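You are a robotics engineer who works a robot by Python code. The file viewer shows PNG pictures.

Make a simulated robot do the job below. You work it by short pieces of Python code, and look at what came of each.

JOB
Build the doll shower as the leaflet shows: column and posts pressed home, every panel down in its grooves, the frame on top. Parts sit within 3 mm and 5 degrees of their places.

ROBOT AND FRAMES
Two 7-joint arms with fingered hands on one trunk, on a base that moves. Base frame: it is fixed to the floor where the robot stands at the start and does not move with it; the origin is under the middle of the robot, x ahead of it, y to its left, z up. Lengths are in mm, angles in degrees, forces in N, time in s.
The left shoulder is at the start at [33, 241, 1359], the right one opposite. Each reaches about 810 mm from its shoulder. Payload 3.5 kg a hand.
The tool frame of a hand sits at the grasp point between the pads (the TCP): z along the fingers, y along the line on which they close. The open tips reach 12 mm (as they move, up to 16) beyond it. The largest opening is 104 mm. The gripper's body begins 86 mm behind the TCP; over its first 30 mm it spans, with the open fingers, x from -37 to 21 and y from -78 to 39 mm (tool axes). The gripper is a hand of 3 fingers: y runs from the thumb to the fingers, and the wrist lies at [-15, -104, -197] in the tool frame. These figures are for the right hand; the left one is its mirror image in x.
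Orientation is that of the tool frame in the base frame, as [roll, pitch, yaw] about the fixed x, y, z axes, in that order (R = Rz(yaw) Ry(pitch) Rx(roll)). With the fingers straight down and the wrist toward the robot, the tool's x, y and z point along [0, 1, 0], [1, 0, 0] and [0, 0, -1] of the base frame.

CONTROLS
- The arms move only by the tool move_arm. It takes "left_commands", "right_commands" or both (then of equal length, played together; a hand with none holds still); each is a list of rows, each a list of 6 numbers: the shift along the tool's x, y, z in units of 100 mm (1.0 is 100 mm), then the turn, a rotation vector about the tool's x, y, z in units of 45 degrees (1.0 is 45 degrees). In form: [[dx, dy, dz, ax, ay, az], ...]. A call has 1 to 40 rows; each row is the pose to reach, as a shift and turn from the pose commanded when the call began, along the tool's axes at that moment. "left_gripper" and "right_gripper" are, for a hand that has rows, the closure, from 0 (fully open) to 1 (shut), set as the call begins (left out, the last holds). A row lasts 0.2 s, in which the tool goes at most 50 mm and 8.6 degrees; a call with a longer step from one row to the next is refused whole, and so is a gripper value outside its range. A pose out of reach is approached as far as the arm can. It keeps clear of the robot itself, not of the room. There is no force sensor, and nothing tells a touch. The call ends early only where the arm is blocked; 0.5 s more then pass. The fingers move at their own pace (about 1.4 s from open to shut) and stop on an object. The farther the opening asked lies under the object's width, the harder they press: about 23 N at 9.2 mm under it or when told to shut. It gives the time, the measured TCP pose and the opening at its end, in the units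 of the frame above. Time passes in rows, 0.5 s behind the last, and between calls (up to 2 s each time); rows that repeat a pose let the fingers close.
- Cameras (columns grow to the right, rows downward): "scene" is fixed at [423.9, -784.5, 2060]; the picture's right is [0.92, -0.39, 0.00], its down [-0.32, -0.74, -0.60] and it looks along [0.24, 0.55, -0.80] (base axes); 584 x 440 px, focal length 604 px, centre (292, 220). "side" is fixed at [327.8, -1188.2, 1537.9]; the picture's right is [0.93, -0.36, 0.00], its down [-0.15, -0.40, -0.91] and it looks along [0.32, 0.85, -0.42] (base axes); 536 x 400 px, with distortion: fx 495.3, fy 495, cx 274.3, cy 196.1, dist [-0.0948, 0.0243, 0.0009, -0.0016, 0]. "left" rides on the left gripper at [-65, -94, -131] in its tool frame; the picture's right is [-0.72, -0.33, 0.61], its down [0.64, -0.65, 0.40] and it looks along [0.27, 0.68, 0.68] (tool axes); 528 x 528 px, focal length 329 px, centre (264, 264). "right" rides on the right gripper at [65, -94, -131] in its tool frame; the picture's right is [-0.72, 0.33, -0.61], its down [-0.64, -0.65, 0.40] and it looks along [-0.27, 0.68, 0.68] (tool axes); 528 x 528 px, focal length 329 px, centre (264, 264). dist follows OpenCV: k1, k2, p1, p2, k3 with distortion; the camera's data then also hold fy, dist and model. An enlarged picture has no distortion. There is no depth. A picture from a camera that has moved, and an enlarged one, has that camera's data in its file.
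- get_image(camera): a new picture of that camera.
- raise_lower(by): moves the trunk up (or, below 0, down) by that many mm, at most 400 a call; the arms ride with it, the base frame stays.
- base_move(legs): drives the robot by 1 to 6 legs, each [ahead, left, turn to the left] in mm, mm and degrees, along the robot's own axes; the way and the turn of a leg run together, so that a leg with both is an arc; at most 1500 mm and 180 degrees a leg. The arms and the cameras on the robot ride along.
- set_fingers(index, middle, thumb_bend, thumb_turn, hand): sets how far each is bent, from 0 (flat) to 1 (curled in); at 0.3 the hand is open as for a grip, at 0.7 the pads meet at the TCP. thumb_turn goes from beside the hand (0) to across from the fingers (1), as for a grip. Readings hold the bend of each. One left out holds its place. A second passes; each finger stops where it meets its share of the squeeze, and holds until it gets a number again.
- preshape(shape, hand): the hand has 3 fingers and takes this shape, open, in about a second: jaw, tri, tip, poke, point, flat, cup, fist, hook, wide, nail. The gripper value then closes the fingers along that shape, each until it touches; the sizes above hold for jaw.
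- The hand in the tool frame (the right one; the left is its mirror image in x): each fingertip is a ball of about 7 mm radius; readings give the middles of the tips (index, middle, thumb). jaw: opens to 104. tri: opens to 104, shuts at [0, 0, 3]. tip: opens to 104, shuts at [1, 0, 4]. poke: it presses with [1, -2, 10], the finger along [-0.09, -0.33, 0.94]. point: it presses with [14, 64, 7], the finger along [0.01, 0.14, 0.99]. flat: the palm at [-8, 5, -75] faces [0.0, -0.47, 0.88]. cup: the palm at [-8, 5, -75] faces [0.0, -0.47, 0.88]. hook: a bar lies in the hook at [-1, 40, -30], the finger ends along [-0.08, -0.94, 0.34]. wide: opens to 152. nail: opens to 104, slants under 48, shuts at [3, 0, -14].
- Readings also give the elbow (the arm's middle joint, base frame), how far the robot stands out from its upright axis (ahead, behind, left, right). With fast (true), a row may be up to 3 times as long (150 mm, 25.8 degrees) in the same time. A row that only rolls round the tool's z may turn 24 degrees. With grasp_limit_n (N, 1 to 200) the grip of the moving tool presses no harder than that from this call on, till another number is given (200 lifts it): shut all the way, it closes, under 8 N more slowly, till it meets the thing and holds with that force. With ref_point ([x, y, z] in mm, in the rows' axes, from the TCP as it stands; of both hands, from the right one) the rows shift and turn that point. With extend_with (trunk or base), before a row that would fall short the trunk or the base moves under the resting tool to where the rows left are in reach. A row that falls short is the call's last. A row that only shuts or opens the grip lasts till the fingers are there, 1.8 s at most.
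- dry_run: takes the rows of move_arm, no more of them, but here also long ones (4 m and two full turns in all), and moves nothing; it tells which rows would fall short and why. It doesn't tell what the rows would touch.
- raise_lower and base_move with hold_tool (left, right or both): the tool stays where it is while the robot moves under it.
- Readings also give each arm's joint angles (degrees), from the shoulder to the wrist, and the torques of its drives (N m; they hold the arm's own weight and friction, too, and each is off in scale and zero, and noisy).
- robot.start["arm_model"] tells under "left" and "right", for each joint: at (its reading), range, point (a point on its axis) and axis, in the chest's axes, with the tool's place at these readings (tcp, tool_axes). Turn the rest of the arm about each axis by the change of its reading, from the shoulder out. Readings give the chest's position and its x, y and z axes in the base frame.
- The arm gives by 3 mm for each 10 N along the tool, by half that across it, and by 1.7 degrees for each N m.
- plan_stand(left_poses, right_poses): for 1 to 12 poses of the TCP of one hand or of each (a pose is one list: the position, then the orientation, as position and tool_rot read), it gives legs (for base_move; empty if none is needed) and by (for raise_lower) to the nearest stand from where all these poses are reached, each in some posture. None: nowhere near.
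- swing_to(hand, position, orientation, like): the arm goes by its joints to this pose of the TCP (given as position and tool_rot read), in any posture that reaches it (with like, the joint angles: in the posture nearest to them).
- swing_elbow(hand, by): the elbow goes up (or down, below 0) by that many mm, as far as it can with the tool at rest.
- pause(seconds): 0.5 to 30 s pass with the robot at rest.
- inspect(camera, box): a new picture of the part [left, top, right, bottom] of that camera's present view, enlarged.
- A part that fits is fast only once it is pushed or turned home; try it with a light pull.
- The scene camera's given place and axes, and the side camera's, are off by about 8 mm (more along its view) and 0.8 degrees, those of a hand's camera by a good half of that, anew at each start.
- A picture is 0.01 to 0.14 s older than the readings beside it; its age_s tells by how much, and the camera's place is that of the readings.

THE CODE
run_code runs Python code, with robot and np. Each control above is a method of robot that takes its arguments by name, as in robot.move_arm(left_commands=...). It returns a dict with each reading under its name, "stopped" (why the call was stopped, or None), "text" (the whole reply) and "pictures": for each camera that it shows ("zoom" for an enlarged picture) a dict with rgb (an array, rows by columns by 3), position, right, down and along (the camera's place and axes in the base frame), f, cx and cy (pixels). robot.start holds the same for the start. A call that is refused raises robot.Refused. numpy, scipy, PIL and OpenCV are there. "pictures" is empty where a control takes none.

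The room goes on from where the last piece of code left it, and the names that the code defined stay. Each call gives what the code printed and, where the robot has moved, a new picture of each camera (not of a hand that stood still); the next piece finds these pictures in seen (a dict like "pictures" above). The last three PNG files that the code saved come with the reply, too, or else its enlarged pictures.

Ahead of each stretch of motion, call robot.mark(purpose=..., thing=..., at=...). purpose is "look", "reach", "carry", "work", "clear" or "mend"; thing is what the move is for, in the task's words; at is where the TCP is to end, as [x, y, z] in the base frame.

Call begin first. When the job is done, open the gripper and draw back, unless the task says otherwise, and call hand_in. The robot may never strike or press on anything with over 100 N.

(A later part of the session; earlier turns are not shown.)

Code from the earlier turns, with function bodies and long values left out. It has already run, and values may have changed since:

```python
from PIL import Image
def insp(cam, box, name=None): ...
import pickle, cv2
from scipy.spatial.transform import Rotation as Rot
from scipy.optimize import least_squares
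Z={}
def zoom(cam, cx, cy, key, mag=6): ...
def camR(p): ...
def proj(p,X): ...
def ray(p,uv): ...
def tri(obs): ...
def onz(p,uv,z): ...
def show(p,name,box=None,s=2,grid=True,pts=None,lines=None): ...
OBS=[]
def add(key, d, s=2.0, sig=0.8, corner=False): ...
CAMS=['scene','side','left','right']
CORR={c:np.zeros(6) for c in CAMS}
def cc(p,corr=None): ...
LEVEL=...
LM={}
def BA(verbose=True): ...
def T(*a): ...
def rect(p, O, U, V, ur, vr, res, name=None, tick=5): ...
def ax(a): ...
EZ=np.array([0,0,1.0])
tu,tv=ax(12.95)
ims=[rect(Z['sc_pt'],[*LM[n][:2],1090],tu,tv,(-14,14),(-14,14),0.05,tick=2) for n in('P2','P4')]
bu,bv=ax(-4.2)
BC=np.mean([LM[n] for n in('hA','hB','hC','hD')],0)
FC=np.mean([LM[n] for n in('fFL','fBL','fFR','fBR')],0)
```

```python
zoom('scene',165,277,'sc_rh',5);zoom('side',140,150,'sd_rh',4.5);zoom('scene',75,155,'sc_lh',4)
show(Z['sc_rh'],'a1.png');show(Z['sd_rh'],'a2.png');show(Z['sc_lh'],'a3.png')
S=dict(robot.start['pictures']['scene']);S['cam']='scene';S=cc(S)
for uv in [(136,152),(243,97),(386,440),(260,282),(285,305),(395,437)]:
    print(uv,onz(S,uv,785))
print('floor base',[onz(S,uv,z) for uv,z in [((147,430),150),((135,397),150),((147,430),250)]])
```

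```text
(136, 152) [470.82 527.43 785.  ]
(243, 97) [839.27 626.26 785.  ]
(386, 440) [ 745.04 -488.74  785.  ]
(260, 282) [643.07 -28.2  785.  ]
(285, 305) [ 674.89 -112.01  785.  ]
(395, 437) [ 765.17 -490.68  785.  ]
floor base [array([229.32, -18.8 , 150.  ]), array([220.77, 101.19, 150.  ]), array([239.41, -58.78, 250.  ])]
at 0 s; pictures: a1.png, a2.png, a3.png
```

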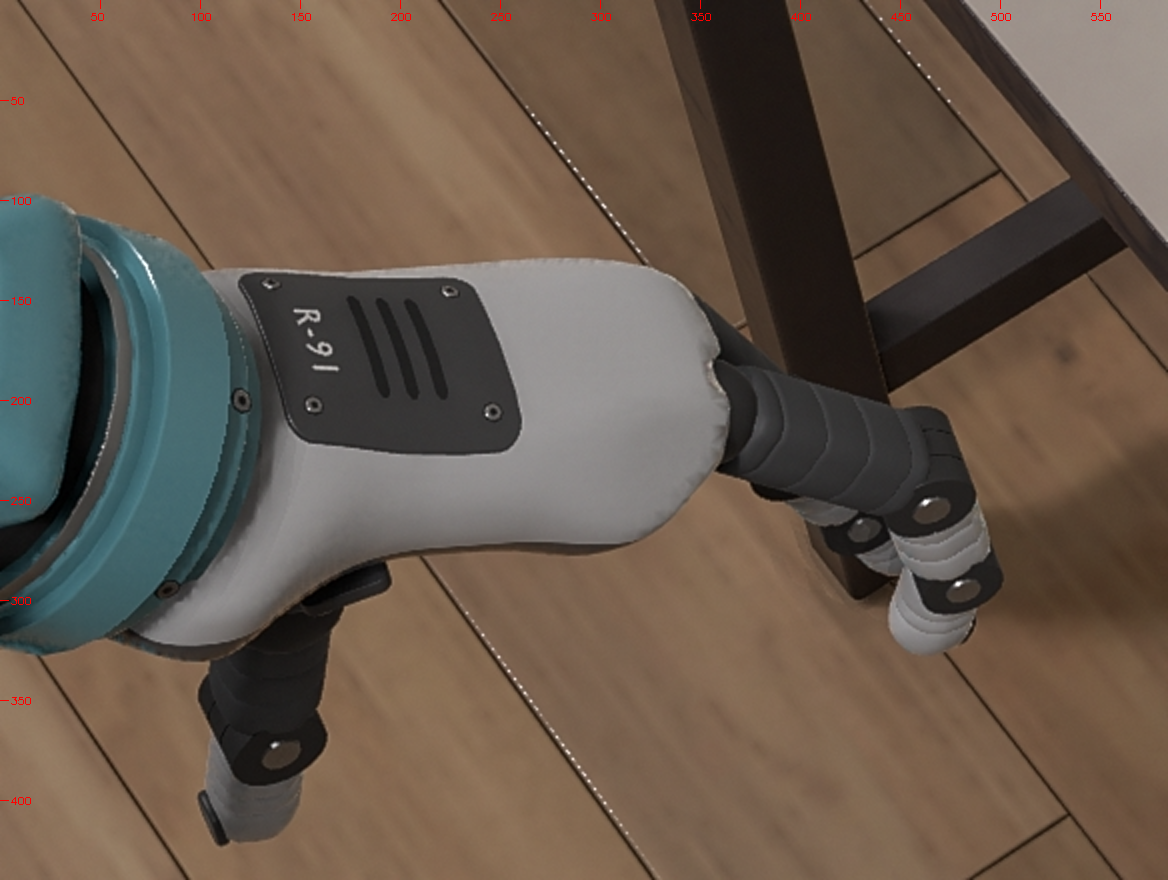

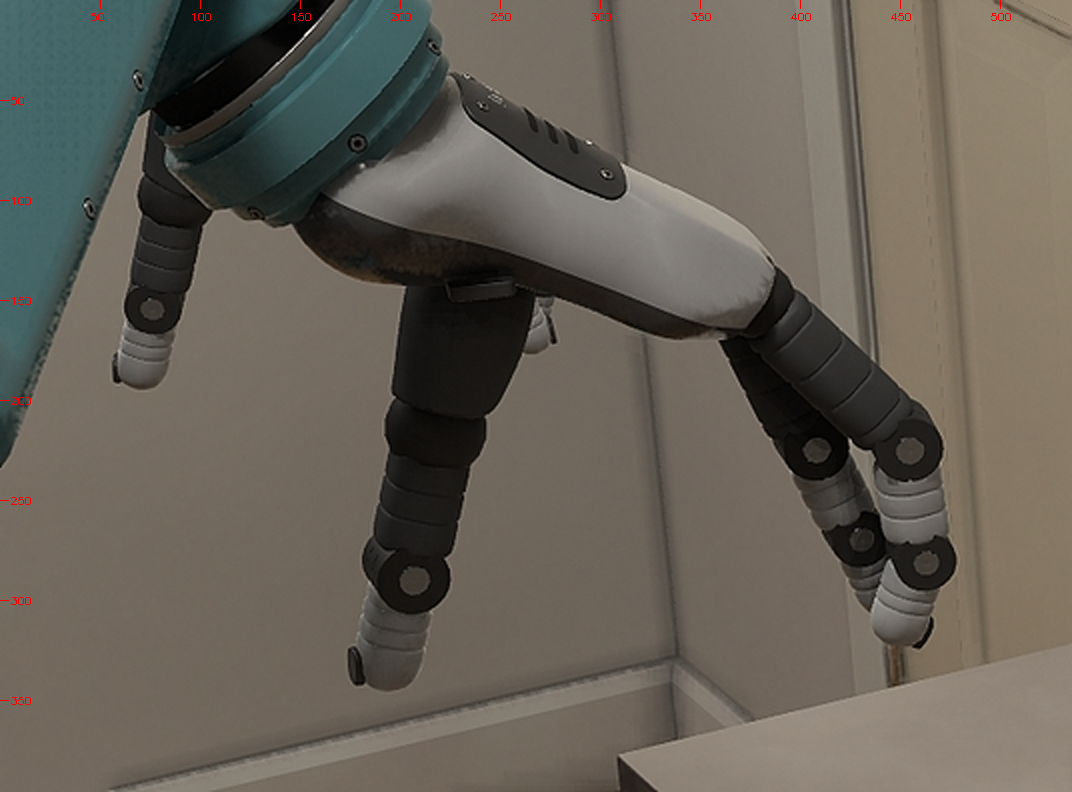

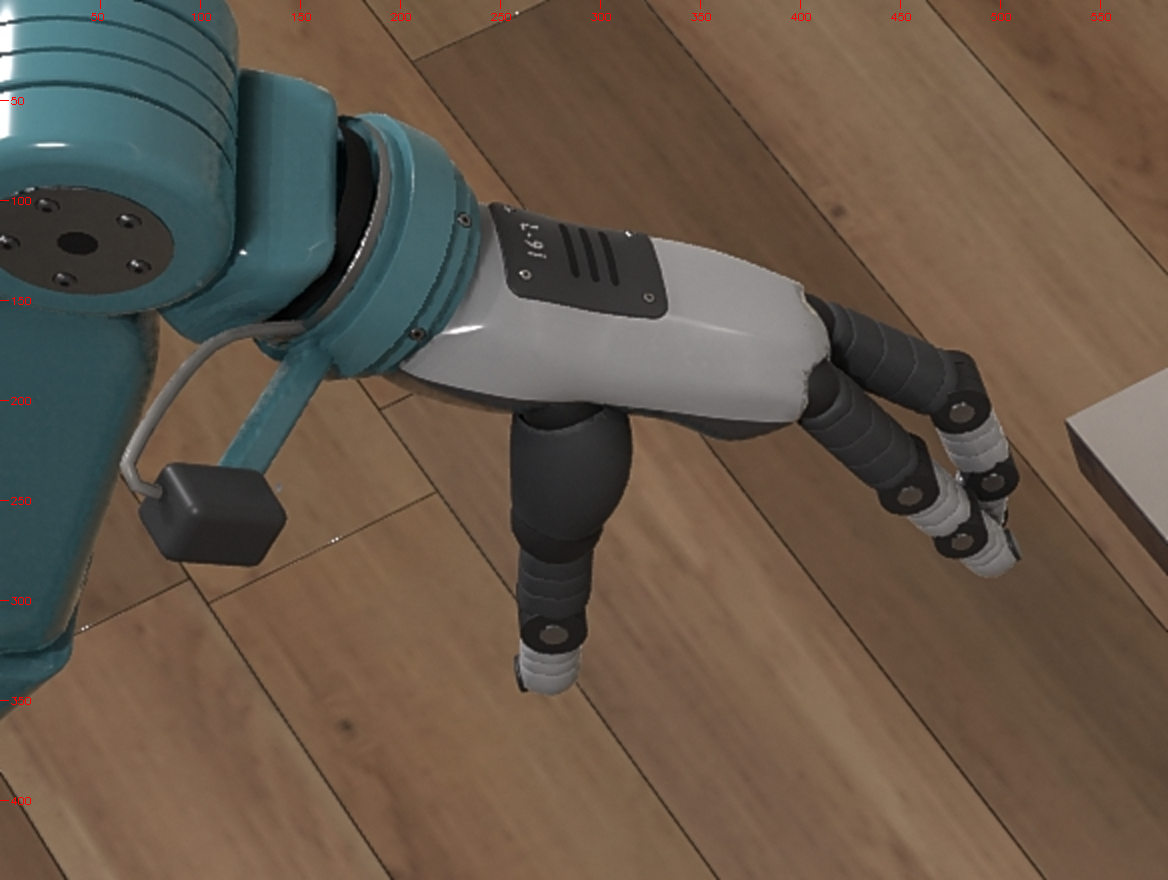

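```python
def rpy2R(r): return Rot.from_euler('xyz',r,degrees=True).as_matrix()
def R2rpy(R): return Rot.from_matrix(R).as_euler('xyz',degrees=True)
st=robot.start
Rr=rpy2R(st['right_tool_rot']);pr=np.array(st['right_position'])
zoom('side',120,140,'sd_rh2',3)
rect(Z['sd_rh2'],pr-5*Rr[:,0],Rr[:,1],-Rr[:,2],(-170,90),(-20,260),0.28,'a1.png',10)
Rl=rpy2R(st['left_tool_rot']);pl=np.array(st['left_position'])
# joints of left hand from scene + left cam not needed; show camera body on its plane
rect(Z['sc_lh'],pl-65*Rl[:,0],Rl[:,1],-Rl[:,2],(-170,120),(20,300),0.3,'a2.png',10)
AM=st['arm_model']
def fk(hand,q,full=False):
    m=AM[hand];R=np.eye(3);t=np.zeros(3);pts=[];axs=[]
    for i in range(7):
        a=np.array(m['axis'][i]);a=a/np.linalg.norm(a);p=np.array(m['point'][i])
        pts.append(R@p+t);axs.append(R@a)
        Ri=Rot.from_rotvec(a*np.radians(q[i]-m['at'][i])).as_matrix()
        t=R@(p-Ri@p)+t;R=R@Ri
    P=R@np.array(m['tcp'])+t;RR=R@np.array(m['tool_axes']).T
    return (P,RR,np.array(pts),np.array(axs)) if full else (P,RR)
for h in('left','right'):
    P,RR,pts,axs=fk(h,st[h+'_joint angles'],True)
    C=np.array(st['chest axes']).T;cp=np.array(st['chest position'])
    print(h,C@P+cp,st[h+'_position'],C@pts[3]+cp,st[h+'_elbow'])
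    print((pts-P)@RR)
    print(fk(h,np.zeros(7),True))
```

```text
left [ 369.25  177.89 1092.35] [368.4, 176.8, 1092.5] [ 110.44  268.03 1068.44] [113.4, 268.9, 1069.0]
[[  -4.47 -335.81 -267.91]
 [  62.53 -335.76 -267.84]
 [  73.16 -320.85 -179.21]
 [  90.29 -258.76   23.85]
 [  63.66 -192.72  -36.92]
 [  15.1  -104.5  -197.25]
 [  15.1   -71.32 -153.27]]
(array([ -15.23,  225.37, -800.42]), array([[-0. ,  0.8, -0.6],
       [ 1. ,  0. , -0. ],
       [-0. , -0.6, -0.8]]), array([[  20.  ,  173.5 ,    0.  ],
       [  20.  ,  240.5 ,    0.  ],
       [  20.04,  240.52,  -90.5 ],
       [  48.71,  240.48, -301.59],
       [  19.92,  240.52, -390.68],
       [  20.  ,  240.48, -580.  ],
       [  20.04,  240.48, -635.09]]), array([[ 0., -1.,  0.],
       [ 1.,  0.,  0.],
       [-0., -0.,  1.],
       [-0., -1., -0.],
       [-0., -0.,  1.],
       [-0., -1.,  0.],
       [-0.,  0.,  1.]]))
right [ 416.44 -211.45 1144.33] [416.5, -211.0, 1144.2] [ 202.61 -467.83 1251.82] [202.4, -465.2, 1250.1]
[[  37.45 -383.29 -215.46]
 [ -29.55 -383.35 -215.38]
 [-101.66 -340.12 -181.89]
 [-256.31 -214.15 -107.02]
 [-183.94 -160.46 -132.32]
 [ -15.11 -104.4  -197.24]
 [ -15.11  -71.32 -153.27]]
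(array([ -15.14, -225.48, -800.41]), array([[ 0. ,  0.8, -0.6],
       [ 1. , -0. , -0. ],
       [-0. , -0.6, -0.8]]), array([[  20.  , -173.5 ,    0.  ],
       [  20.  , -240.5 ,    0.  ],
       [  20.04, -240.54,  -90.5 ],
       [  48.76, -240.51, -301.6 ],
       [  20.05, -240.54, -390.68],
       [  20.1 , -240.53, -580.05],
       [  20.12, -240.57, -635.08]]), array([[ 0., -1.,  0.],
       [-1.,  0.,  0.],
       [-0.,  0., -1.],
       [-0., -1.,  0.],
       [ 0., -0., -1.],
       [-0., -1.,  0.],
       [ 0., -0., -1.]]))
at 0 s; pictures: a1.png, a2.png
```

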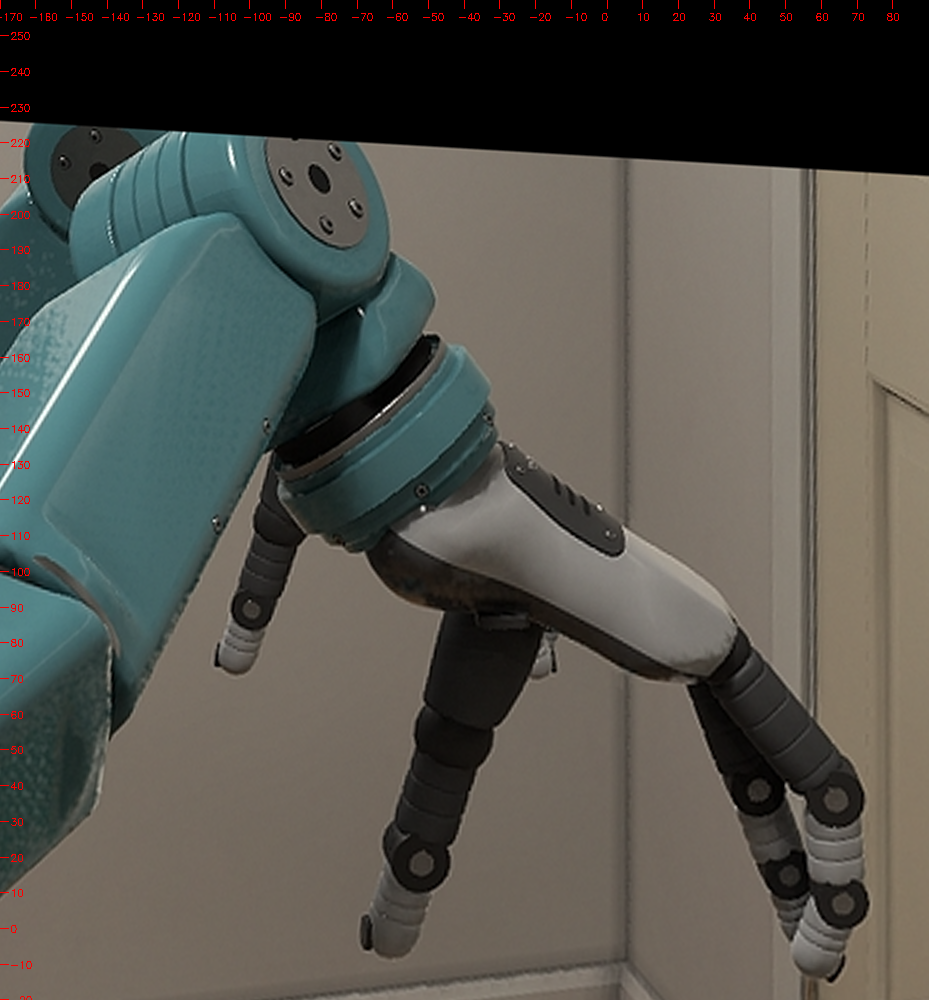

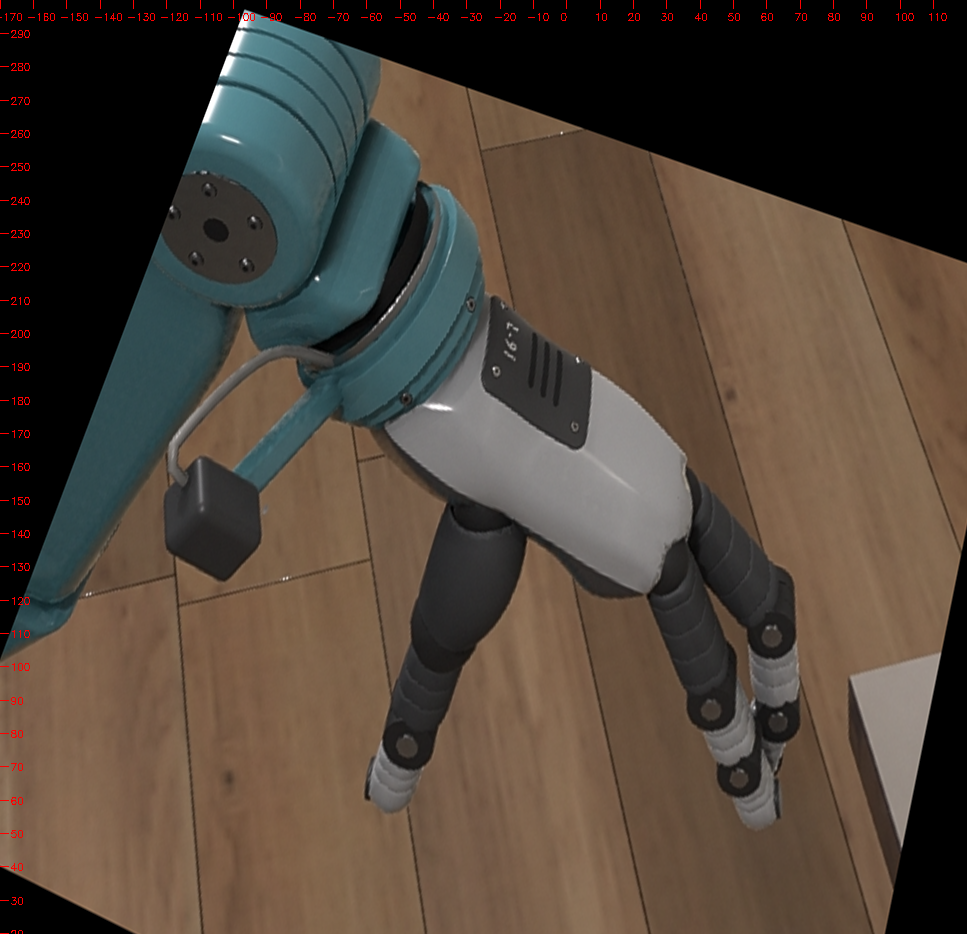

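```python
zoom('scene',402,385,'sc_col',5);zoom('side',355,282,'sd_col',3.2)
show(Z['sc_col'],'a1.png')
print('floor/wall',[onz(S,uv,0) for uv in [(0,92),(122,38),(160,70),(220,112),(188,270),(218,252)]])
print('leaflet bottom', onz(S,(341,214),785),onz(S,(458,326),785), 'top', T(('r_pt',(1032,841)),('sd_p3',(0,0))) if False else '')
print('laundry leaflet', onz(S,(241,107),785),onz(S,(332,186),785))
# column axis: sleeve top centre and flange centre
print('sleeve top',T(('sc_p2',(147,767)),('sd_p2',(409,387))))
print('head top',T(('sc_p2',(122,532)),('sd_p1',(348,183))))
print('valve top',T(('sc_p2',(209,592)),('sd_p1',(492,558))))
X,_=T(('sc_p2',(147,767)),('sd_p2',(409,387)))
a=rect(Z['sd_col'],[X[0],X[1],811],tu,EZ,(-70,30),(-10,270),0.28,None,10)
b=rect(Z['sc_col'],[X[0],X[1],811],tu,EZ,(-70,30),(-10,270),0.28,None,10)
c=rect(Z['sd_col'],[X[0],X[1],811],-tv,EZ,(-50,50),(-10,270),0.28,None,10)
Image.fromarray(np.hstack([a,b,c])).save('a2.png')
```

```text
floor/wall [array([ -38.61, 2032.28,    0.  ]), array([ 645.3 , 2226.38,    0.  ]), array([ 765.74, 1870.48,    0.  ]), array([ 952.59, 1434.67,    0.  ]), array([532.1 , 604.29,   0.  ]), array([671.92, 639.55,   0.  ])]
leaflet bottom [918.5  83.6 785. ] [1024.4  -323.46  785.  ] top 
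laundry leaflet [817.63 585.39 785.  ] [938.5  182.07 785.  ]
sleeve top (array([ 801.32, -438.08,  860.39]), [0.2, 0.2])
head top (array([ 759.56, -447.49, 1056.71]), [0.0, 0.0])
valve top (array([ 800.72, -438.1 ,  966.99]), [0.0, 0.0])
at 0 s; pictures: a1.png, a2.png
```

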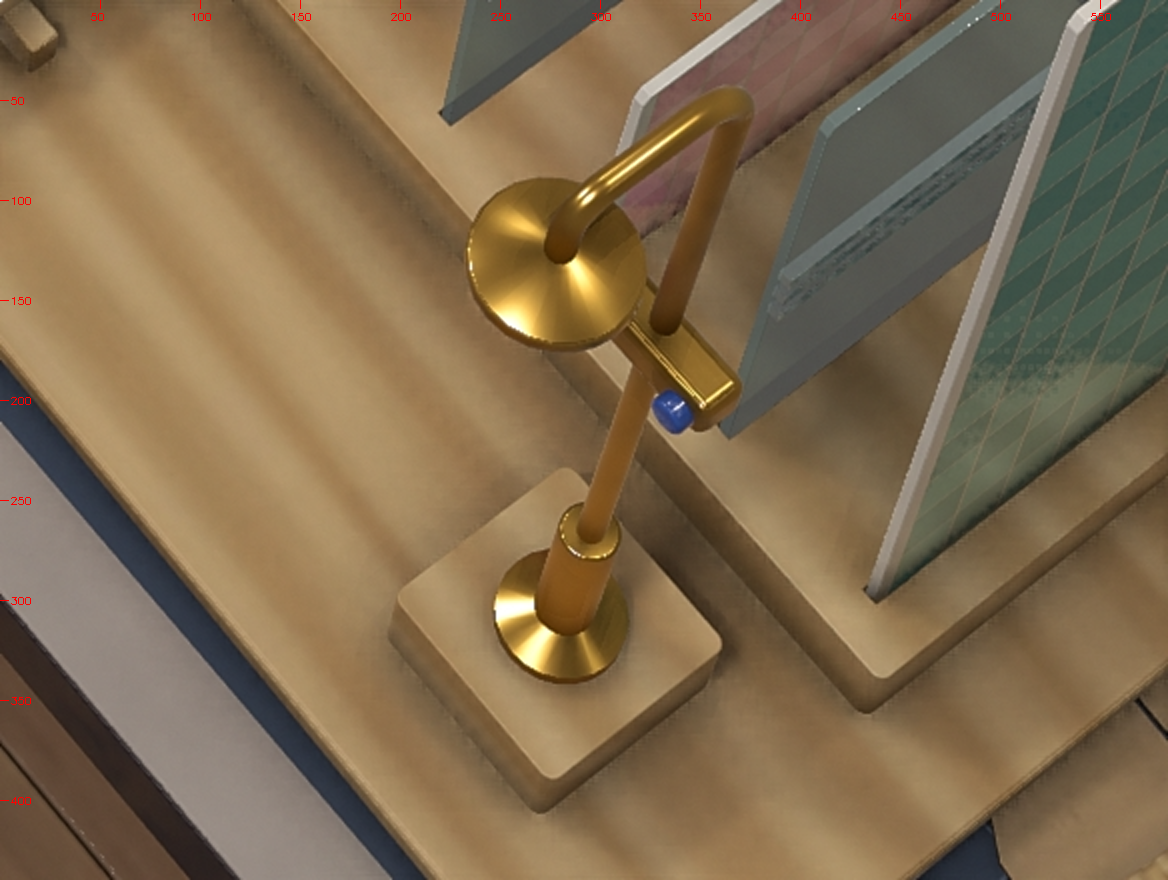

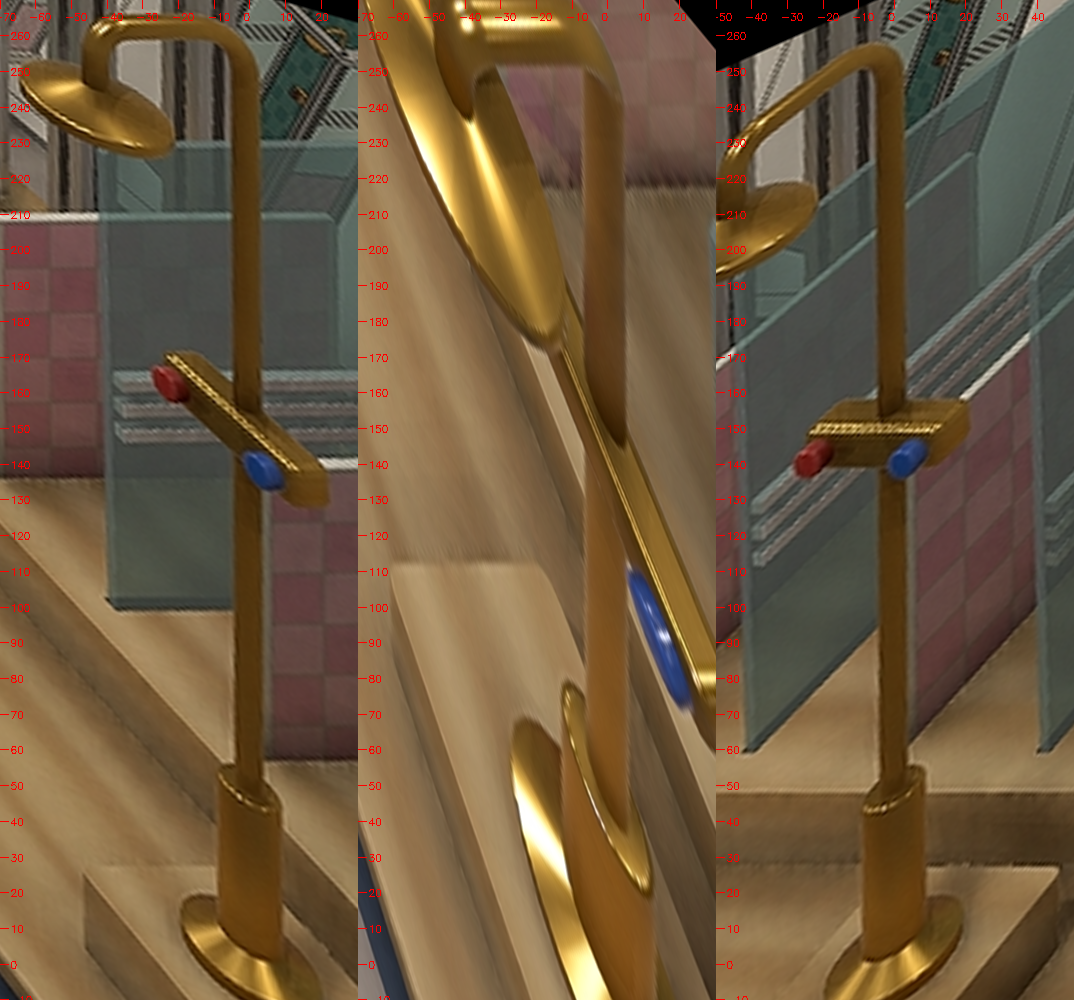

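```python
def Rz(a): return Rot.from_euler('z',a,degrees=True).as_matrix()
def Rside(heading,pitch=0,hand='right'):
    u,v=ax(heading);p=np.radians(pitch)
    z=u*np.cos(p)-EZ*np.sin(p); y=-v if hand=='right' else v
    return np.c_[np.cross(y,z),y,z]
def Rdown(yhead):
    y,_=ax(yhead);z=-EZ
    return np.c_[np.cross(y,z),y,z]
def chest_guess(x,y,h,dz,bow=None):
    bow=2.1+ (0 if dz>=0 else -dz*0.04) if bow is None else bow
    C=Rz(h)@Rot.from_euler('y',bow,degrees=True).as_matrix()
    return np.array([x,y,0])+Rz(h)@np.array([13.3+ (0 if dz>=0 else -dz*0.15),0,1360.8+dz]),C
def ik(hand,P,R,chest,q0,wmid=0.02,it=60):
    cp,C=chest;Pt=C.T@(np.array(P)-cp);Rt=C.T@R
    rg=np.array(AM[hand]['range']);mid=rg.mean(1);hw=(rg[:,1]-rg[:,0])/2
    q=np.array(q0,float)
    for k in range(it):
        p,r,pts,axs=fk(hand,q,True)
        e=np.r_[(Pt-p)/300,Rot.from_matrix(Rt@r.T).as_rotvec()]
        J=np.r_[np.cross(axs,p-pts).T/300,axs.T]
        Ji=J.T@np.linalg.inv(J@J.T+1e-4*np.eye(6))
        g=-((q-mid)/hw)**5*wmid*10*(k<it-8)
        dq=Ji@e+(np.eye(7)-Ji@J)@g
        dq*=min(1,0.3/max(1e-9,abs(dq).max()))
        q=np.clip(q+np.degrees(dq),rg[:,0],rg[:,1])
    p,r,pts,axs=fk(hand,q,True)
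    err=np.linalg.norm(Pt-p)+np.degrees(Rot.from_matrix(Rt@r.T).magnitude())
    return q,err,C@pts[3]+cp,min((q-rg[:,0]).min(),(rg[:,1]-q).min())
COL=np.array([801.3,-438.1,811.0])
BY=-4.2;TY=12.95
def tasks():
    t={}
    for n,hh in(('P4',130),('P1',100)): t[n]=([*LM[n][:2],811+hh],Rside(TY,15))
    for n in 'BCAD': t[n]=([*LM['h'+n][:2],802+110],Rside(BY,15))
    t['E']=([*LM['hE'][:2],835],Rside(BY+20,15))
    return t
qr=np.array(st['right_joint angles'])
for stand in [(200,380,0,-250),(200,380,15,-250),(200,380,-15,-250),(180,480,-15,-250)]:
    ch=chest_guess(*stand);print(stand)
    for n,(P,R) in tasks().items():
        for q0 in ([30,40,-20,90,-130,60,-30],):
            q,e,el,m=ik('right',P,R,ch,q0);print('  ',n,q.round(0),round(e,1),el.round(0),round(m))
print(robot.plan_stand(right_poses=[[*map(float,P),*map(float,R2rpy(R))] for P,R in tasks().values()]))
```

```text
(200, 380, 0, -250)
   P4 [  56.   38.    0.   50. -156.   22.  -96.] 0.0 [455. -48. 956.] 8
   P1 [  37.   38.   -9.   86. -164.   41.  -52.] 75.4 [396. -44. 901.] 0
   B [  91.  -23. -118.   40. -149.  107.   18.] 99.4 [ 530.  281. 1042.] 0
   C [ 110.  -11. -132.   81. -129.  107.   41.] 0.0 [ 562.  220. 1125.] 8
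   A [ 105.  -23. -126.   72. -118.  115.   46.] 100.9 [ 539.  279. 1101.] 0
   D [ 119.  -22. -134.  104. -106.  113.   66.] 0.0 [ 537.  270. 1165.] 1
   E [  98.  -13. -136.   82. -149.  100.   41.] 0.0 [ 558.  225. 1067.] 10
(200, 380, 15, -250)
   P4 [  26.   49.   29.   65. -149.   26.  -97.] 0.0 [459. -46. 933.] 15
   P1 [  32.   12.   48.   96. -164.   42. -116.] 18.5 [467. 114. 841.] 0
   B [ 106.  -14. -131.   67. -122.  112.   38.] 0.0 [ 585.  330. 1105.] 3
   C [ 116.    3. -141.   99. -119.  109.   56.] 0.0 [ 617.  247. 1160.] 6
   A [ 115.  -23. -134.   86.  -97.  115.   62.] 16.1 [ 553.  367. 1147.] 0
   D [ 122.  -13. -141.  117.  -95.  110.   81.] 0.0 [ 578.  321. 1185.] 5
   E [ 104.   -0. -142.   98. -141.  107.   55.] 0.0 [ 617.  261. 1093.] 5
(200, 380, -15, -250)
   P4 [  87.   21.  -63.   11. -113.    2. -100.] 14.2 [ 459.  -23. 1041.] 9
   P1 [ 100.   32. -122.   66. -164.   42.   24.] 65.5 [ 429.  -74. 1082.] 0
   B [  84.  -23. -114.   29. -160.  102.   10.] 308.6 [ 485.  202. 1013.] 0
   C [  98.  -23. -122.   60. -147.  102.   23.] 30.0 [ 499.  196. 1072.] 0
   A [  92.  -23. -118.   64. -144.  115.   30.] 199.8 [ 495.  198. 1047.] 0
   D [ 109.  -23. -126.   91. -126.  115.   48.] 40.0 [ 501.  194. 1122.] 0
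   E [  88.  -23. -128.   63. -163.   91.   26.] 23.0 [ 490.  197. 1025.] 0
(180, 480, -15, -250)
   P4 [  83.   23.  -38.   11.  -77.    7. -159.] 98.5 [ 426.   60. 1035.] 9
   P1 [  75.   14.   -2.   21. -153.    7. -119.] 0.0 [ 432.   89. 1000.] 11
   B [  90.  -23. -117.   41. -156.   96.   14.] 118.3 [ 473.  299. 1040.] 0
   C [ 106.  -12. -129.   73. -144.   95.   30.] 0.0 [ 489.  237. 1107.] 11
   A [ 102.  -23. -122.   79. -137.  115.   37.] 57.6 [ 481.  296. 1091.] 0
   D [ 117.  -16. -135.  105. -127.  109.   55.] 0.0 [ 483.  257. 1161.] 6
   E [  98.  -13. -135.   77. -161.   86.   35.] 0.0 [ 485.  239. 1063.] 3
{'stopped': None, 'text': 'legs: [[150.0, 300.0, 0.0], [0.0, 0.0, 30.0]]\nby: -400.0', 'legs': [[150.0, 300.0, 0.0], [0.0, 0.0, 30.0]], 'by': -400.0, 'pictures': {}}
at 0 s; pictures: scene, side
```

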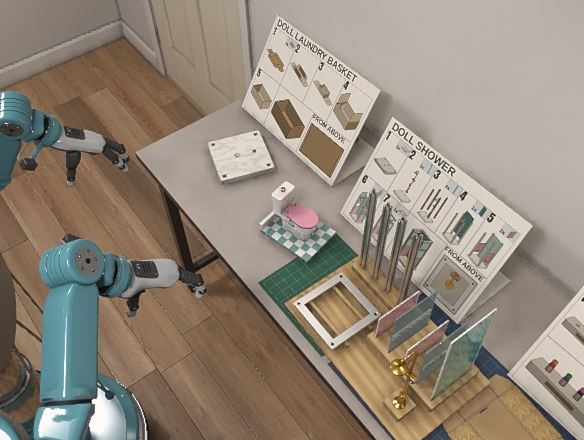

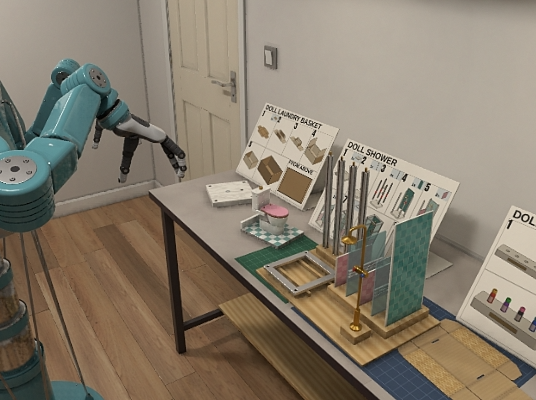

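```python
def tasksL(pitch=15):
    t={}
    for n,hh in(('P1',175),('P2',175),('P4',130)): t[n]=([*LM[n][:2],811+hh],Rside(TY-90,pitch,'left'))
    for n,hh in zip('BCAD',(175,190,130,130)): t[n]=([*LM['h'+n][:2],802+hh],Rside(BY,pitch,'left'))
    t['E']=([*LM['hE'][:2],835],Rside(BY-20,pitch,'left'))
    return t
ql=np.array(st['left_joint angles'])
for stand in [(320,-100,0,-200),(310,-60,15,-200),(300,-50,0,-250),(300,-50,-15,-250)]:
    ch=chest_guess(*stand);print(stand)
    for n,(P,R) in tasksL().items():
        q,e,el,m=ik('left',P,R,ch,[30,30,-20,90,0,-40,0]);print('  ',n,q.round(0),round(e,1),el.round(0),round(m))
for stand in [(370,-330,0,-250),(350,-350,0,-250),(320,-200,-15,-250),(300,-50,-30,-250),(300,-50,-45,-250)]:
    ch=chest_guess(*stand);print(stand)
    q,e,el,m=ik('left',COL+[0,0,33],Rside(TY-20,15,'left'),ch,[30,30,-20,90,0,-40,0]);print('  col',q.round(0),round(e,1),el.round(0),round(m))
```

```text
(320, -100, 0, -200)
   P1 [ 34.  12. -25. 107.  32. -45.  74.] 0.0 [526. 192. 895.] 35
   P2 [ 38.   9. -32. 102.  25. -42.  81.] 0.0 [547. 172. 904.] 32
   P4 [ 44.  -1. -42.  82.  12. -30.  91.] 0.0 [568. 117. 918.] 22
   B [ 12.  10.  39. 120.   9. -50.  80.] 0.0 [417. 212. 865.] 24
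   C [  5.   6.  17. 137. -18. -60. 101.] 0.0 [382. 181. 857.] 7
   A [-14.   5.  51. 128.  29. -36.  76.] 0.0 [278. 191. 878.] 16
   D [-27.  -5.  28. 144. -10. -34. 103.] 15.0 [220. 129. 902.] 0
   E [-11.  19.  28. 104.  51. -15.  56.] 0.0 [307. 253. 887.] 40
(310, -60, 15, -200)
   P1 [ 53.   1. -51.  84.  33. -32.  83.] 0.0 [525. 228. 949.] 24
   P2 [ 57.  -5. -56.  76.  26. -29.  91.] 0.0 [543. 201. 966.] 18
   P4 [ 62. -22. -62.  45.  18. -13.  98.] 0.0 [ 556.  112. 1000.] 1
   B [ 23.   8.   9. 113.  -9. -49.  94.] 0.0 [386. 257. 873.] 31
   C [ 19.   4. -12. 125. -31. -63. 109.] 0.0 [374. 223. 863.] 19
   A [ -2.   7.  22. 128.   7. -41.  86.] 0.0 [261. 226. 860.] 16
   D [-13.   2.  -1. 140. -30. -44. 109.] 0.0 [217. 176. 869.] 4
   E [  7.  11.   9.  99.  33. -21.  59.] 0.0 [306. 253. 861.] 34
(300, -50, 0, -250)
   P1 [ 47.   9. -33. 105.  24. -49.  87.] 0.0 [562. 222. 874.] 32
   P2 [ 52.   5. -39.  98.  19. -47.  93.] 0.0 [581. 199. 889.] 28
   P4 [ 57.  -5. -49.  76.   7. -34. 104.] 0.0 [595. 141. 909.] 18
   B [ 19.  10.  31. 129.  -1. -62.  87.] 0.0 [431. 260. 818.] 15
   C [ 17.   6.   6. 142. -27. -75. 100.] 0.0 [425. 222. 810.] 2
   A [-10.   5.  46. 142.  17. -49.  87.] 0.0 [277. 237. 822.] 2
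   D [-26.  -0.  14. 144. -27. -50. 113.] 131.3 [205. 197. 853.] 0
   E [ -5.  11.  28. 118.  30. -29.  69.] 0.0 [309. 260. 818.] 26
(300, -50, -15, -250)
   P1 [ 33.  15. -13. 121.  23. -57.  83.] 0.0 [574. 199. 842.] 23
   P2 [ 38.  12. -20. 115.  17. -56.  88.] 0.0 [592. 175. 850.] 29
   P4 [ 43.   4. -31.  96.   4. -44.  96.] 0.0 [604. 126. 861.] 27
   B [  8.  11.  58. 135.  12. -63.  83.] 0.0 [445. 242. 814.] 9
   C [  4.   5.  31. 144. -17. -74.  98.] 78.0 [422. 208. 807.] 0
   A [-21.  -4.  70. 142.  34. -42.  82.] 0.0 [280. 208. 847.] 2
   D [-47. -18.  34. 144. -20. -33. 122.] 181.0 [180. 152. 937.] 0
   E [-21.   7.  47. 121.  42. -23.  66.] 0.0 [306. 257. 846.] 23
(370, -330, 0, -250)
  col [  24.  -23.  -68.   70.  -79. -104.  163.] 43.4 [ 507. -232.  848.] 0
(350, -350, 0, -250)
  col [  24.  -23.  -64.   74.  -79. -100.  161.] 19.7 [ 488. -251.  848.] 0
(320, -200, -15, -250)
  col [  51.  -23.  -60.   34.  -58. -111.  172.] 205.4 [ 586. -168.  906.] 0
(300, -50, -30, -250)
  col [  66.  -23.  -16.   10.  -84. -114.  172.] 343.5 [ 625. -105.  969.] 0
(300, -50, -45, -250)
  col [  62.  -23.   -9.   26.  -86. -111.  164.] 168.3 [ 596. -179.  952.] 0
at 0 s; pictures: none, as the robot has not moved
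```

```python
from scipy.spatial.transform import Slerp
from scipy.ndimage import gaussian_filter1d
ST=dict(robot.start)
HIST=[]
def upd(r):
    for k,v in r.items():
        if k not in('text','pictures'): ST[k]=v
    HIST.append({k:v for k,v in r.items() if k not in('text','pictures')})
    if r.get('stopped'): print('STOPPED:',r['stopped'])
    return r
def pose(h): return np.array(ST[h+'_position'],float),rpy2R(ST[h+'_tool_rot'])
def rep(h='left'):
    print('t',ST['clock'],h,ST[h+'_position'],ST[h+'_tool_rot'],'w',ST[h+'_gripper_width'],'\n  q',ST[h+'_joint angles'],'tq',ST[h+'_joint torques'],'elbow',ST[h+'_elbow'],'\n  tips',ST[h+'_fingertips'],'base',ST['robot x, y, heading'],'chest',ST['chest position'],ST['chest axes'][2])
def path(h,wps,v=40,w=7.5,blend=25,n=None,start=None):
    P0,R0=start if start is not None else pose(h)
    Ps=[P0];Rs=[R0]
    for wp in wps:
        P,R=wp
        Ps.append(np.array(P,float) if P is not None else Ps[-1]);Rs.append(R if R is not None else Rs[-1])
    Ps=np.array(Ps);RR=Rot.from_matrix(np.array(Rs))
    seg=[max(np.linalg.norm(Ps[i+1]-Ps[i])/v,np.degrees((RR[i].inv()*RR[i+1]).magnitude())/w,1e-3) for i in range(len(Ps)-1)]
    s=np.r_[0,np.cumsum(seg)];N=600
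    u=np.linspace(0,s[-1],N)
    P=np.array([np.interp(u,s,Ps[:,k]) for k in range(3)]).T
    Q=Slerp(s,RR)(u).as_quat()
    for i in range(1,N):
        if Q[i]@Q[i-1]<0: Q[i]*=-1
    if len(Ps)>2 and blend>0:
        sg=min(blend/v/s[-1]*N,N/8)
        def sm(A):
            B=np.r_[2*A[0]-A[:0:-1],A,2*A[-1]-A[-2::-1]]
            return gaussian_filter1d(B,sg,axis=0)[N-1:2*N-1]
        P=sm(P);Q=sm(Q)
    ramp=min(2.5,s[-1]*0.9)
    nn=n or max(2,int(np.ceil(s[-1]+ramp)))
    t=np.linspace(0,1,400);a=min(0.5,ramp/nn)
    vel=np.minimum(1,np.minimum(t,1-t)/a+0.02);cum=np.r_[0,np.cumsum((vel[1:]+vel[:-1])/2)];cum/=cum[-1]
    f=np.interp(np.arange(1,nn+1)/nn,t,cum)*(N-1)
    Pi=np.array([np.interp(f,np.arange(N),P[:,k]) for k in range(3)]).T
    Qi=np.array([np.interp(f,np.arange(N),Q[:,k]) for k in range(4)]).T
    Ri=Rot.from_quat(Qi)
    return [[*map(float,R0.T@(p-P0)/100),*map(float,np.degrees((Rot.from_matrix(R0).inv()*r).as_rotvec())/45)] for p,r in zip(Pi,Ri)]
def dry(**kw):
    r=robot.dry_run(**{h+'_commands':rows for h,rows in kw.items()});print('dry:',r['text']);return r
def go(h,wps,grip=None,hold=0,lim=None,**kw):
    rows=path(h,wps,**kw);rows+=[rows[-1]]*hold
    a={h+'_commands':rows}
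    if grip is not None: a[h+'_gripper']=grip
    if lim is not None: a['grasp_limit_n']=lim
    return upd(robot.move_arm(**a))
def rel(h,d,rv=(0,0,0),about=None,**kw):
    P,R=pose(h);dR=Rot.from_rotvec(np.radians(rv)).as_matrix()
    c=P if about is None else np.array(about,float)
    return go(h,[(c+dR@(P-c)+np.array(d,float),dR@R)],**kw)
def grip(h,g,rows=1,lim=None):
    a={h+'_commands':[[0,0,0,0,0,0]]*rows,h+'_gripper':g}
    if lim is not None: a['grasp_limit_n']=lim
    return upd(robot.move_arm(**a))
def base_to(x,y,hd,**kw):
    bx,by,bh=ST['robot x, y, heading'];d=Rz(-bh)@np.array([x-bx,y-by,0])
    return d,hd-bh
# stand for the column
for stand in [(365,-350,10,-200),(365,-350,10,-250),(350,-330,0,-220),(365,-380,0,-220)]:
    ch=chest_guess(*stand)
    q,e,el,m=ik('left',COL+[0,0,33],Rside(-35,15,'left'),ch,[30,30,-20,90,0,-40,0]);print(stand,'  col',q.round(0),round(e,1),el.round(0),round(m))
    q,e,el,m=ik('left',COL+[-70,50,80],Rside(-35,15,'left'),ch,[30,30,-20,90,0,-40,0]);print(stand,'  pre',q.round(0),round(e,1),el.round(0),round(m))
for stand in [(280,-70,5,-200),(270,-60,0,-220)]:
    ch=chest_guess(*stand)
    q,e,el,m=ik('left',[*LM['hE'][:2],835],Rside(-52,15,'left'),ch,[30,30,-20,90,0,-40,0]);print(stand,'  E',q.round(0),round(e,1),el.round(0),round(m))
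rowsL=path('left',[([330,60,1150],Rside(-35,15,'left'))])
rowsR=path('right',[([120,-380,820],None)],n=len(rowsL))
print(len(rowsL));dry(left=rowsL,right=rowsR);
```

```text
(365, -350, 10, -200)   col [-25. -23. -27.  93.  32.  11.   0.] 152.2 [ 273. -254.  920.] 0
(365, -350, 10, -200)   pre [-47. -23. -36. 115.  -1.   4.  31.] 102.8 [ 198. -271.  990.] 0
(365, -350, 10, -250)   col [-37. -23. -32. 105. -25.   3.  48.] 195.5 [ 229. -264.  910.] 0
(365, -350, 10, -250)   pre [-55. -23. -46. 123. -49.   1.  71.] 120.0 [ 180. -277.  981.] 0
(350, -330, 0, -220)   col [-26. -23. -21. 100.  16.   8.  11.] 180.0 [ 271. -217.  903.] 0
(350, -330, 0, -220)   pre [-49. -23. -37. 119.  18.   7.  10.] 124.4 [ 194. -223.  980.] 0
(365, -380, 0, -220)   col [-31. -23. -20. 108.  -5.   4.  36.] 140.4 [ 270. -267.  914.] 0
(365, -380, 0, -220)   pre [-51. -23. -34. 127. -14.   2.  47.] 90.8 [ 202. -272.  989.] 0
(280, -70, 5, -200)   E [ 12.  26.  22.  79.  94. -46.   5.] 0.0 [346. 318. 891.] 49
(270, -60, 0, -220)   E [  6.  28.  28.  87.  94. -43.  11.] 0.0 [337. 332. 875.] 51
15
dry: left hand would fall short: row 3, 4, 5, 6, 7, 8, 9, 10, 11, 12, 13, 14, 15 (row 3: joint 4 at its end (1 is at the shoulder); short by 9.0 mm and 6.0 degrees; the last pose is in reach with the trunk moved by 150.0 mm; with extend_with the robot looks for a place from which the rows are in reach)
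right hand would fall short: row 5, 6, 7, 8, 9, 10 (row 5: joint 4 at its end (1 is at the shoulder); short by 39.0 mm and 0.0 degrees; another posture of the arm reaches the last pose; with extend_with the robot looks for a place from which the rows are in reach)
left fingertips at the last pose, as now bent (base frame): [[367.0, 106.0, 1154.0], [365.0, 109.0, 1137.0], [298.0, 12.0, 1148.0]]
right fingertips at the last pose, as now bent (base frame): [[179.0, -374.0, 817.0], [180.0, -391.0, 816.0], [62.0, -380.0, 818.0]]
at 0 s; pictures: scene, side
```

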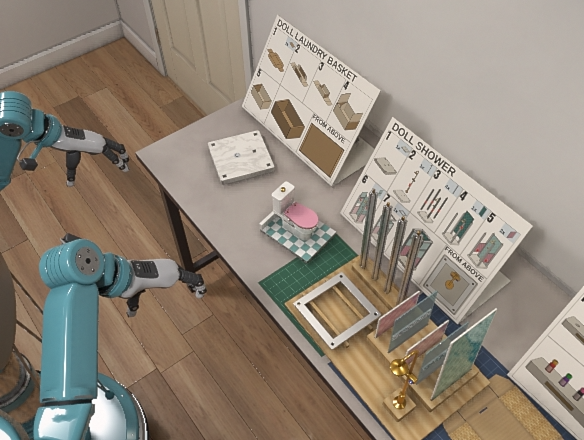

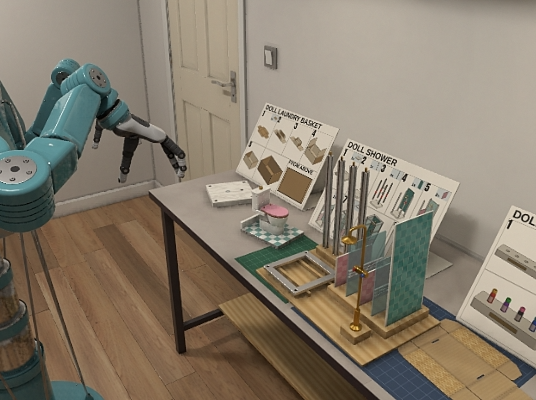

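```python
for stand in [(280,-70,-60,-200),(280,-70,-50,-200),(280,-90,-60,-200),(280,-70,-70,-200)]:
    ch=chest_guess(*stand)
    for hd in(-35,-45):
        q,e,el,m=ik('left',COL+[0,0,33],Rside(hd,15,'left'),ch,[30,30,-20,90,0,-40,0]);print(stand,hd,'  col',q.round(0),round(e,1),el.round(0),round(m))
def chest(): return np.array(ST['chest position'],float),np.array(ST['chest axes'],float).T
def jpath(h,q1,n=None,v=42,w=7.5,via=None):
    q0=np.array(ST[h+'_joint angles'],float);q1=np.array(q1,float)
    t=np.linspace(0,1,200)
    Q=q0+np.outer(t,q1-q0)
    if via is not None: Q+=np.outer(4*t*(1-t),np.array(via)-(q0+q1)/2)
    F=[fk(h,q) for q in Q]
    s=np.r_[0,np.cumsum([max(np.linalg.norm(F[i+1][0]-F[i][0])/v,np.degrees(Rot.from_matrix(F[i][1].T@F[i+1][1]).magnitude())/w) for i in range(199)])]
    nn=n or int(np.ceil(s[-1]+2.5));tt=np.linspace(0,1,400);a=min(0.5,2.5/nn)
    vel=np.minimum(1,np.minimum(tt,1-tt)/a+0.02);cum=np.r_[0,np.cumsum((vel[1:]+vel[:-1])/2)];cum/=cum[-1]
    f=np.interp(np.interp(np.arange(1,nn+1)/nn,tt,cum)*s[-1],s,t)
    P0,R0=F[0];rows=[]
    for x in f:
        q=np.array([np.interp(x,t,Q[:,k]) for k in range(7)]);P,R=fk(h,q)
        rows.append([*map(float,R0.T@(P-P0)/100),*map(float,np.degrees(Rot.from_matrix(R0.T@R).as_rotvec())/45)])
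    return rows
ch0=chest()
# left: pose relative to the robot that is later a pre-grasp 130 mm short of and above the column
Pw=COL+np.array([-130,110,140]);Pb=Rz(60)@(Pw-[280,-70,0])+[0,0,200];Rb=Rz(60)@Rside(-35,15,'left');print(Pb)
qL,e,el,m=ik('left',Pb,Rb,ch0,ql,wmid=0.01);print(qL,e,el,m)
for P in([120,-380,820],[150,-360,800],[200,-420,850]):
    qR,e,el,m=ik('right',P,pose('right')[1],ch0,qr);print(qR,e,el,m)
print(fk('right',[5,15,-20,60,-136,60,-116]),fk('right',[-10,15,-10,50,-120,20,-116]))
```

```text
(280, -70, -60, -200) -35   col [103. -23. 147.  88. -69.  59.  67.] 258.4 [ 572. -302. 1146.] 0
(280, -70, -60, -200) -45   col [105. -23. 147.  99. -86.  57.  81.] 276.7 [ 573. -303. 1157.] 0
(280, -70, -50, -200) -35   col [108. -23. 147.  94. -66.  65.  67.] 427.5 [ 608. -248. 1171.] 0
(280, -70, -50, -200) -45   col [ 28. -15. -19.  72.  97.  67. -19.] 0.0 [ 509. -107.  890.] 8
(280, -90, -60, -200) -35   col [104. -23. 147.  94. -71.  58.  72.] 272.4 [ 573. -323. 1153.] 0
(280, -90, -60, -200) -45   col [ 17. -12.  -9.  90.  97.  65. -24.] 0.0 [ 495. -112.  868.] 11
(280, -70, -70, -200) -35   col [101. -23. 147.  91. -69.  54.  71.] 150.0 [ 527. -349. 1136.] 0
(280, -70, -70, -200) -45   col [101. -23. 147. 100. -87.  52.  87.] 157.2 [ 528. -349. 1140.] 0
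[ 419.17  209.83 1151.  ]
[  4.11 -12.33 -33.42 112.61 -91.25 -97.56 140.97] 2.2012405717154912e-13 [  67.19  160.07 1069.78] 10.67319638003879
[ -24.62   80.81  -62.83  133.08 -164.     57.89  -67.22] 246.50332590757236 [  11.98 -534.75 1288.62] 0.0
[ -52.16   29.38    3.45  108.58 -164.     17.9  -159.19] 18.539506447760324 [-162.72 -390.58 1183.89] 0.0
[ -20.84   85.16  -52.26  122.9  -164.     41.31  -65.35] 164.2854847814906 [  30.73 -539.71 1308.92] 0.0
(array([ 297.87, -157.  , -638.7 ]), array([[ 0.92,  0.31, -0.25],
       [ 0.37, -0.45,  0.81],
       [ 0.14, -0.84, -0.52]])) (array([ 258.16, -260.75, -708.63]), array([[ 0.9 ,  0.11,  0.42],
       [-0.25, -0.64,  0.73],
       [ 0.35, -0.76, -0.55]]))
at 0 s; pictures: none, as the robot has not moved
```

```python
def RA(a,d): return Rot.from_rotvec(np.array(a,float)*np.radians(d)).as_matrix()
R00={h:fk(h,np.zeros(7))[1] for h in('left','right')}
def ikall(h,P,R,ch,step=5):
    cp,C=ch;sg=1 if h=='left' else -1
    Pt=C.T@(np.array(P,float)-cp);Rt=C.T@R
    U,_,Vt=np.linalg.svd(Rt);Rt=U@Vt
    W=Pt+Rt@np.array([15.1*sg,-104.45,-197.25]);Sh=np.array([20,240.5*sg,0]);d=W-Sh;L=np.linalg.norm(d)
    e=np.array([28.7,0,-301.6]);f=np.array([-28.7,0,-278.4])
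    q4s=np.linspace(12,144,600);ws=np.array([e+np.array([f[0]*np.cos(a)-f[2]*np.sin(a),0,f[0]*np.sin(a)+f[2]*np.cos(a)]) for a in np.radians(q4s)]);Ls=np.linalg.norm(ws,axis=1)
    if L>Ls[0] or L<Ls[-1]: return []
    q4=np.interp(-L,-Ls,q4s);R4=RA([0,-1,0],q4);w=e+R4@f
    Ra=Rot.align_vectors([d/L],[w/np.linalg.norm(w)])[0].as_matrix()
    rg=np.array(AM[h]['range']);out=[]
    for s in range(0,360,step):
        Rs=RA(d/L,s)@Ra
        a,b,c=Rot.from_matrix(Rs).as_euler('YXZ',degrees=True)
        Rw=(Rs@R4).T@Rt@R00[h].T
        i,j,k=Rot.from_matrix(Rw).as_euler('ZYZ',degrees=True)
        wr=lambda x:(x+180)%360-180
        for A,B,Cc in((a,b,c),(wr(a+180),wr(180-b),wr(c+180))):
            for I,J,K in((i,j,k),(wr(i+180),-j,wr(k+180))):
                q=np.array([-A,B*sg,Cc*sg,q4,I*sg,-J,K*sg])
                m=min((q-rg[:,0]).min(),(rg[:,1]-q).min())
                if m>=0: out.append((q,C@(Sh+Rs@e)+cp,m))
    return out
def best(h,P,R,ch,near=None,zmin=0,lab='',pr=True):
    o=[x for x in ikall(h,P,R,ch) if x[1][2]>=zmin]
    if not o:
        if pr: print(lab,'none')
        return None
    x=max(o,key=lambda x:min(x[2],35)-(0 if near is None else 0.12*np.linalg.norm(x[0]-near)))
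    if pr: print(lab,x[0].round(0),'elbow',x[1].round(0),'margin',round(x[2]),'n',len(o))
    return x[0]
q=best('left',*pose('left'),ch0,ql);print(fk('left',q)[0],fk('left',ql)[0])
q=best('right',*pose('right'),ch0,qr);print(fk('right',q)[0],fk('right',qr)[0])
ref=np.array([25,10,0,100,20,-30,70])
for stand in [(280,-70,-60,-200),(280,-120,-50,-200),(290,-200,-40,-200),(300,-300,-30,-200),(340,-450,-10,-200),(350,-550,10,-200)]:
    ch=chest_guess(*stand)
    for hd in(-35,-50,-65):
        best('left',COL+[0,0,33],Rside(hd,15,'left'),ch,ref,lab=str((stand,hd)))
```

```text
[  12.    8.  -16.  141.   -1. -114.   18.] elbow [ 113.  273. 1070.] margin 1 n 58
[ 364.94  177.39 -254.83] [ 365.74  178.49 -254.95]
 [  56.   54.  -53.  134. -136.   94. -115.] elbow [ 204. -470. 1258.] margin 10 n 52
[ 411.02 -210.33 -201.32] [ 410.95 -210.85 -201.24]
((280, -70, -60, -200), -35) [ 33.  -0. -31.  74. 113.  93. -13.] elbow [ 575. -132.  888.] margin 22 n 44
((280, -70, -60, -200), -50) [ 26.  10. -34.  89. 120.  83. -18.] elbow [604. -77. 875.] margin 32 n 56
((280, -70, -60, -200), -65) [ 17.  15. -27.  98. 124.  64. -25.] elbow [607. -27. 868.] margin 38 n 53
((280, -120, -50, -200), -35) [ 33.  -1. -41.  76. 116.  94. -13.] elbow [ 575. -132.  888.] margin 21 n 48
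((280, -120, -50, -200), -50) [ 26.   8. -41.  90. 120.  80. -19.] elbow [591. -77. 874.] margin 31 n 56
((280, -120, -50, -200), -65) [ 19.  14. -34.  99. 125.  61. -26.] elbow [592. -28. 868.] margin 37 n 53
((290, -200, -40, -200), -35) [ 25.  -0. -44.  87. 112.  90. -17.] elbow [ 552. -134.  871.] margin 23 n 39
((290, -200, -40, -200), -50) [ 22.  12. -47.  99. 121.  78. -20.] elbow [580. -77. 868.] margin 35 n 54
((290, -200, -40, -200), -65) [  9.   8. -28. 106. -57. -48. 144.] elbow [524. -46. 856.] margin 28 n 55
((300, -300, -30, -200), -35) [ 15.   6. -47. 101. 111.  83. -21.] elbow [ 520. -140.  858.] margin 29 n 40
((300, -300, -30, -200), -50) [  8.  11. -40. 110. 117.  63. -28.] elbow [505. -93. 857.] margin 34 n 54
((300, -300, -30, -200), -65) [ -1.   8. -23. 114. -48. -36. 133.] elbow [462. -79. 858.] margin 30 n 57
((340, -450, -10, -200), -35) [ -2.   8. -41. 115. 109.  58. -30.] elbow [ 407. -195.  858.] margin 29 n 48
((340, -450, -10, -200), -50) [-11.   4. -24. 119. -51. -30. 127.] elbow [ 364. -201.  866.] margin 25 n 59
((340, -450, -10, -200), -65) [-10.   4. -13. 120.   9. -21.  71.] elbow [ 368. -194.  865.] margin 24 n 57
((350, -550, 10, -200), -35) [  1.   9. -38. 114. -54. -39. 137.] elbow [ 338. -277.  857.] margin 30 n 59
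((350, -550, 10, -200), -50) [ -2.   7. -24. 115.  -8. -23.  90.] elbow [ 327. -282.  858.] margin 29 n 57
((350, -550, 10, -200), -65) [  6.  18. -25. 111.  35. -22.  61.] elbow [ 359. -219.  866.] margin 33 n 58
at 0 s; pictures: none, as the robot has not moved
```

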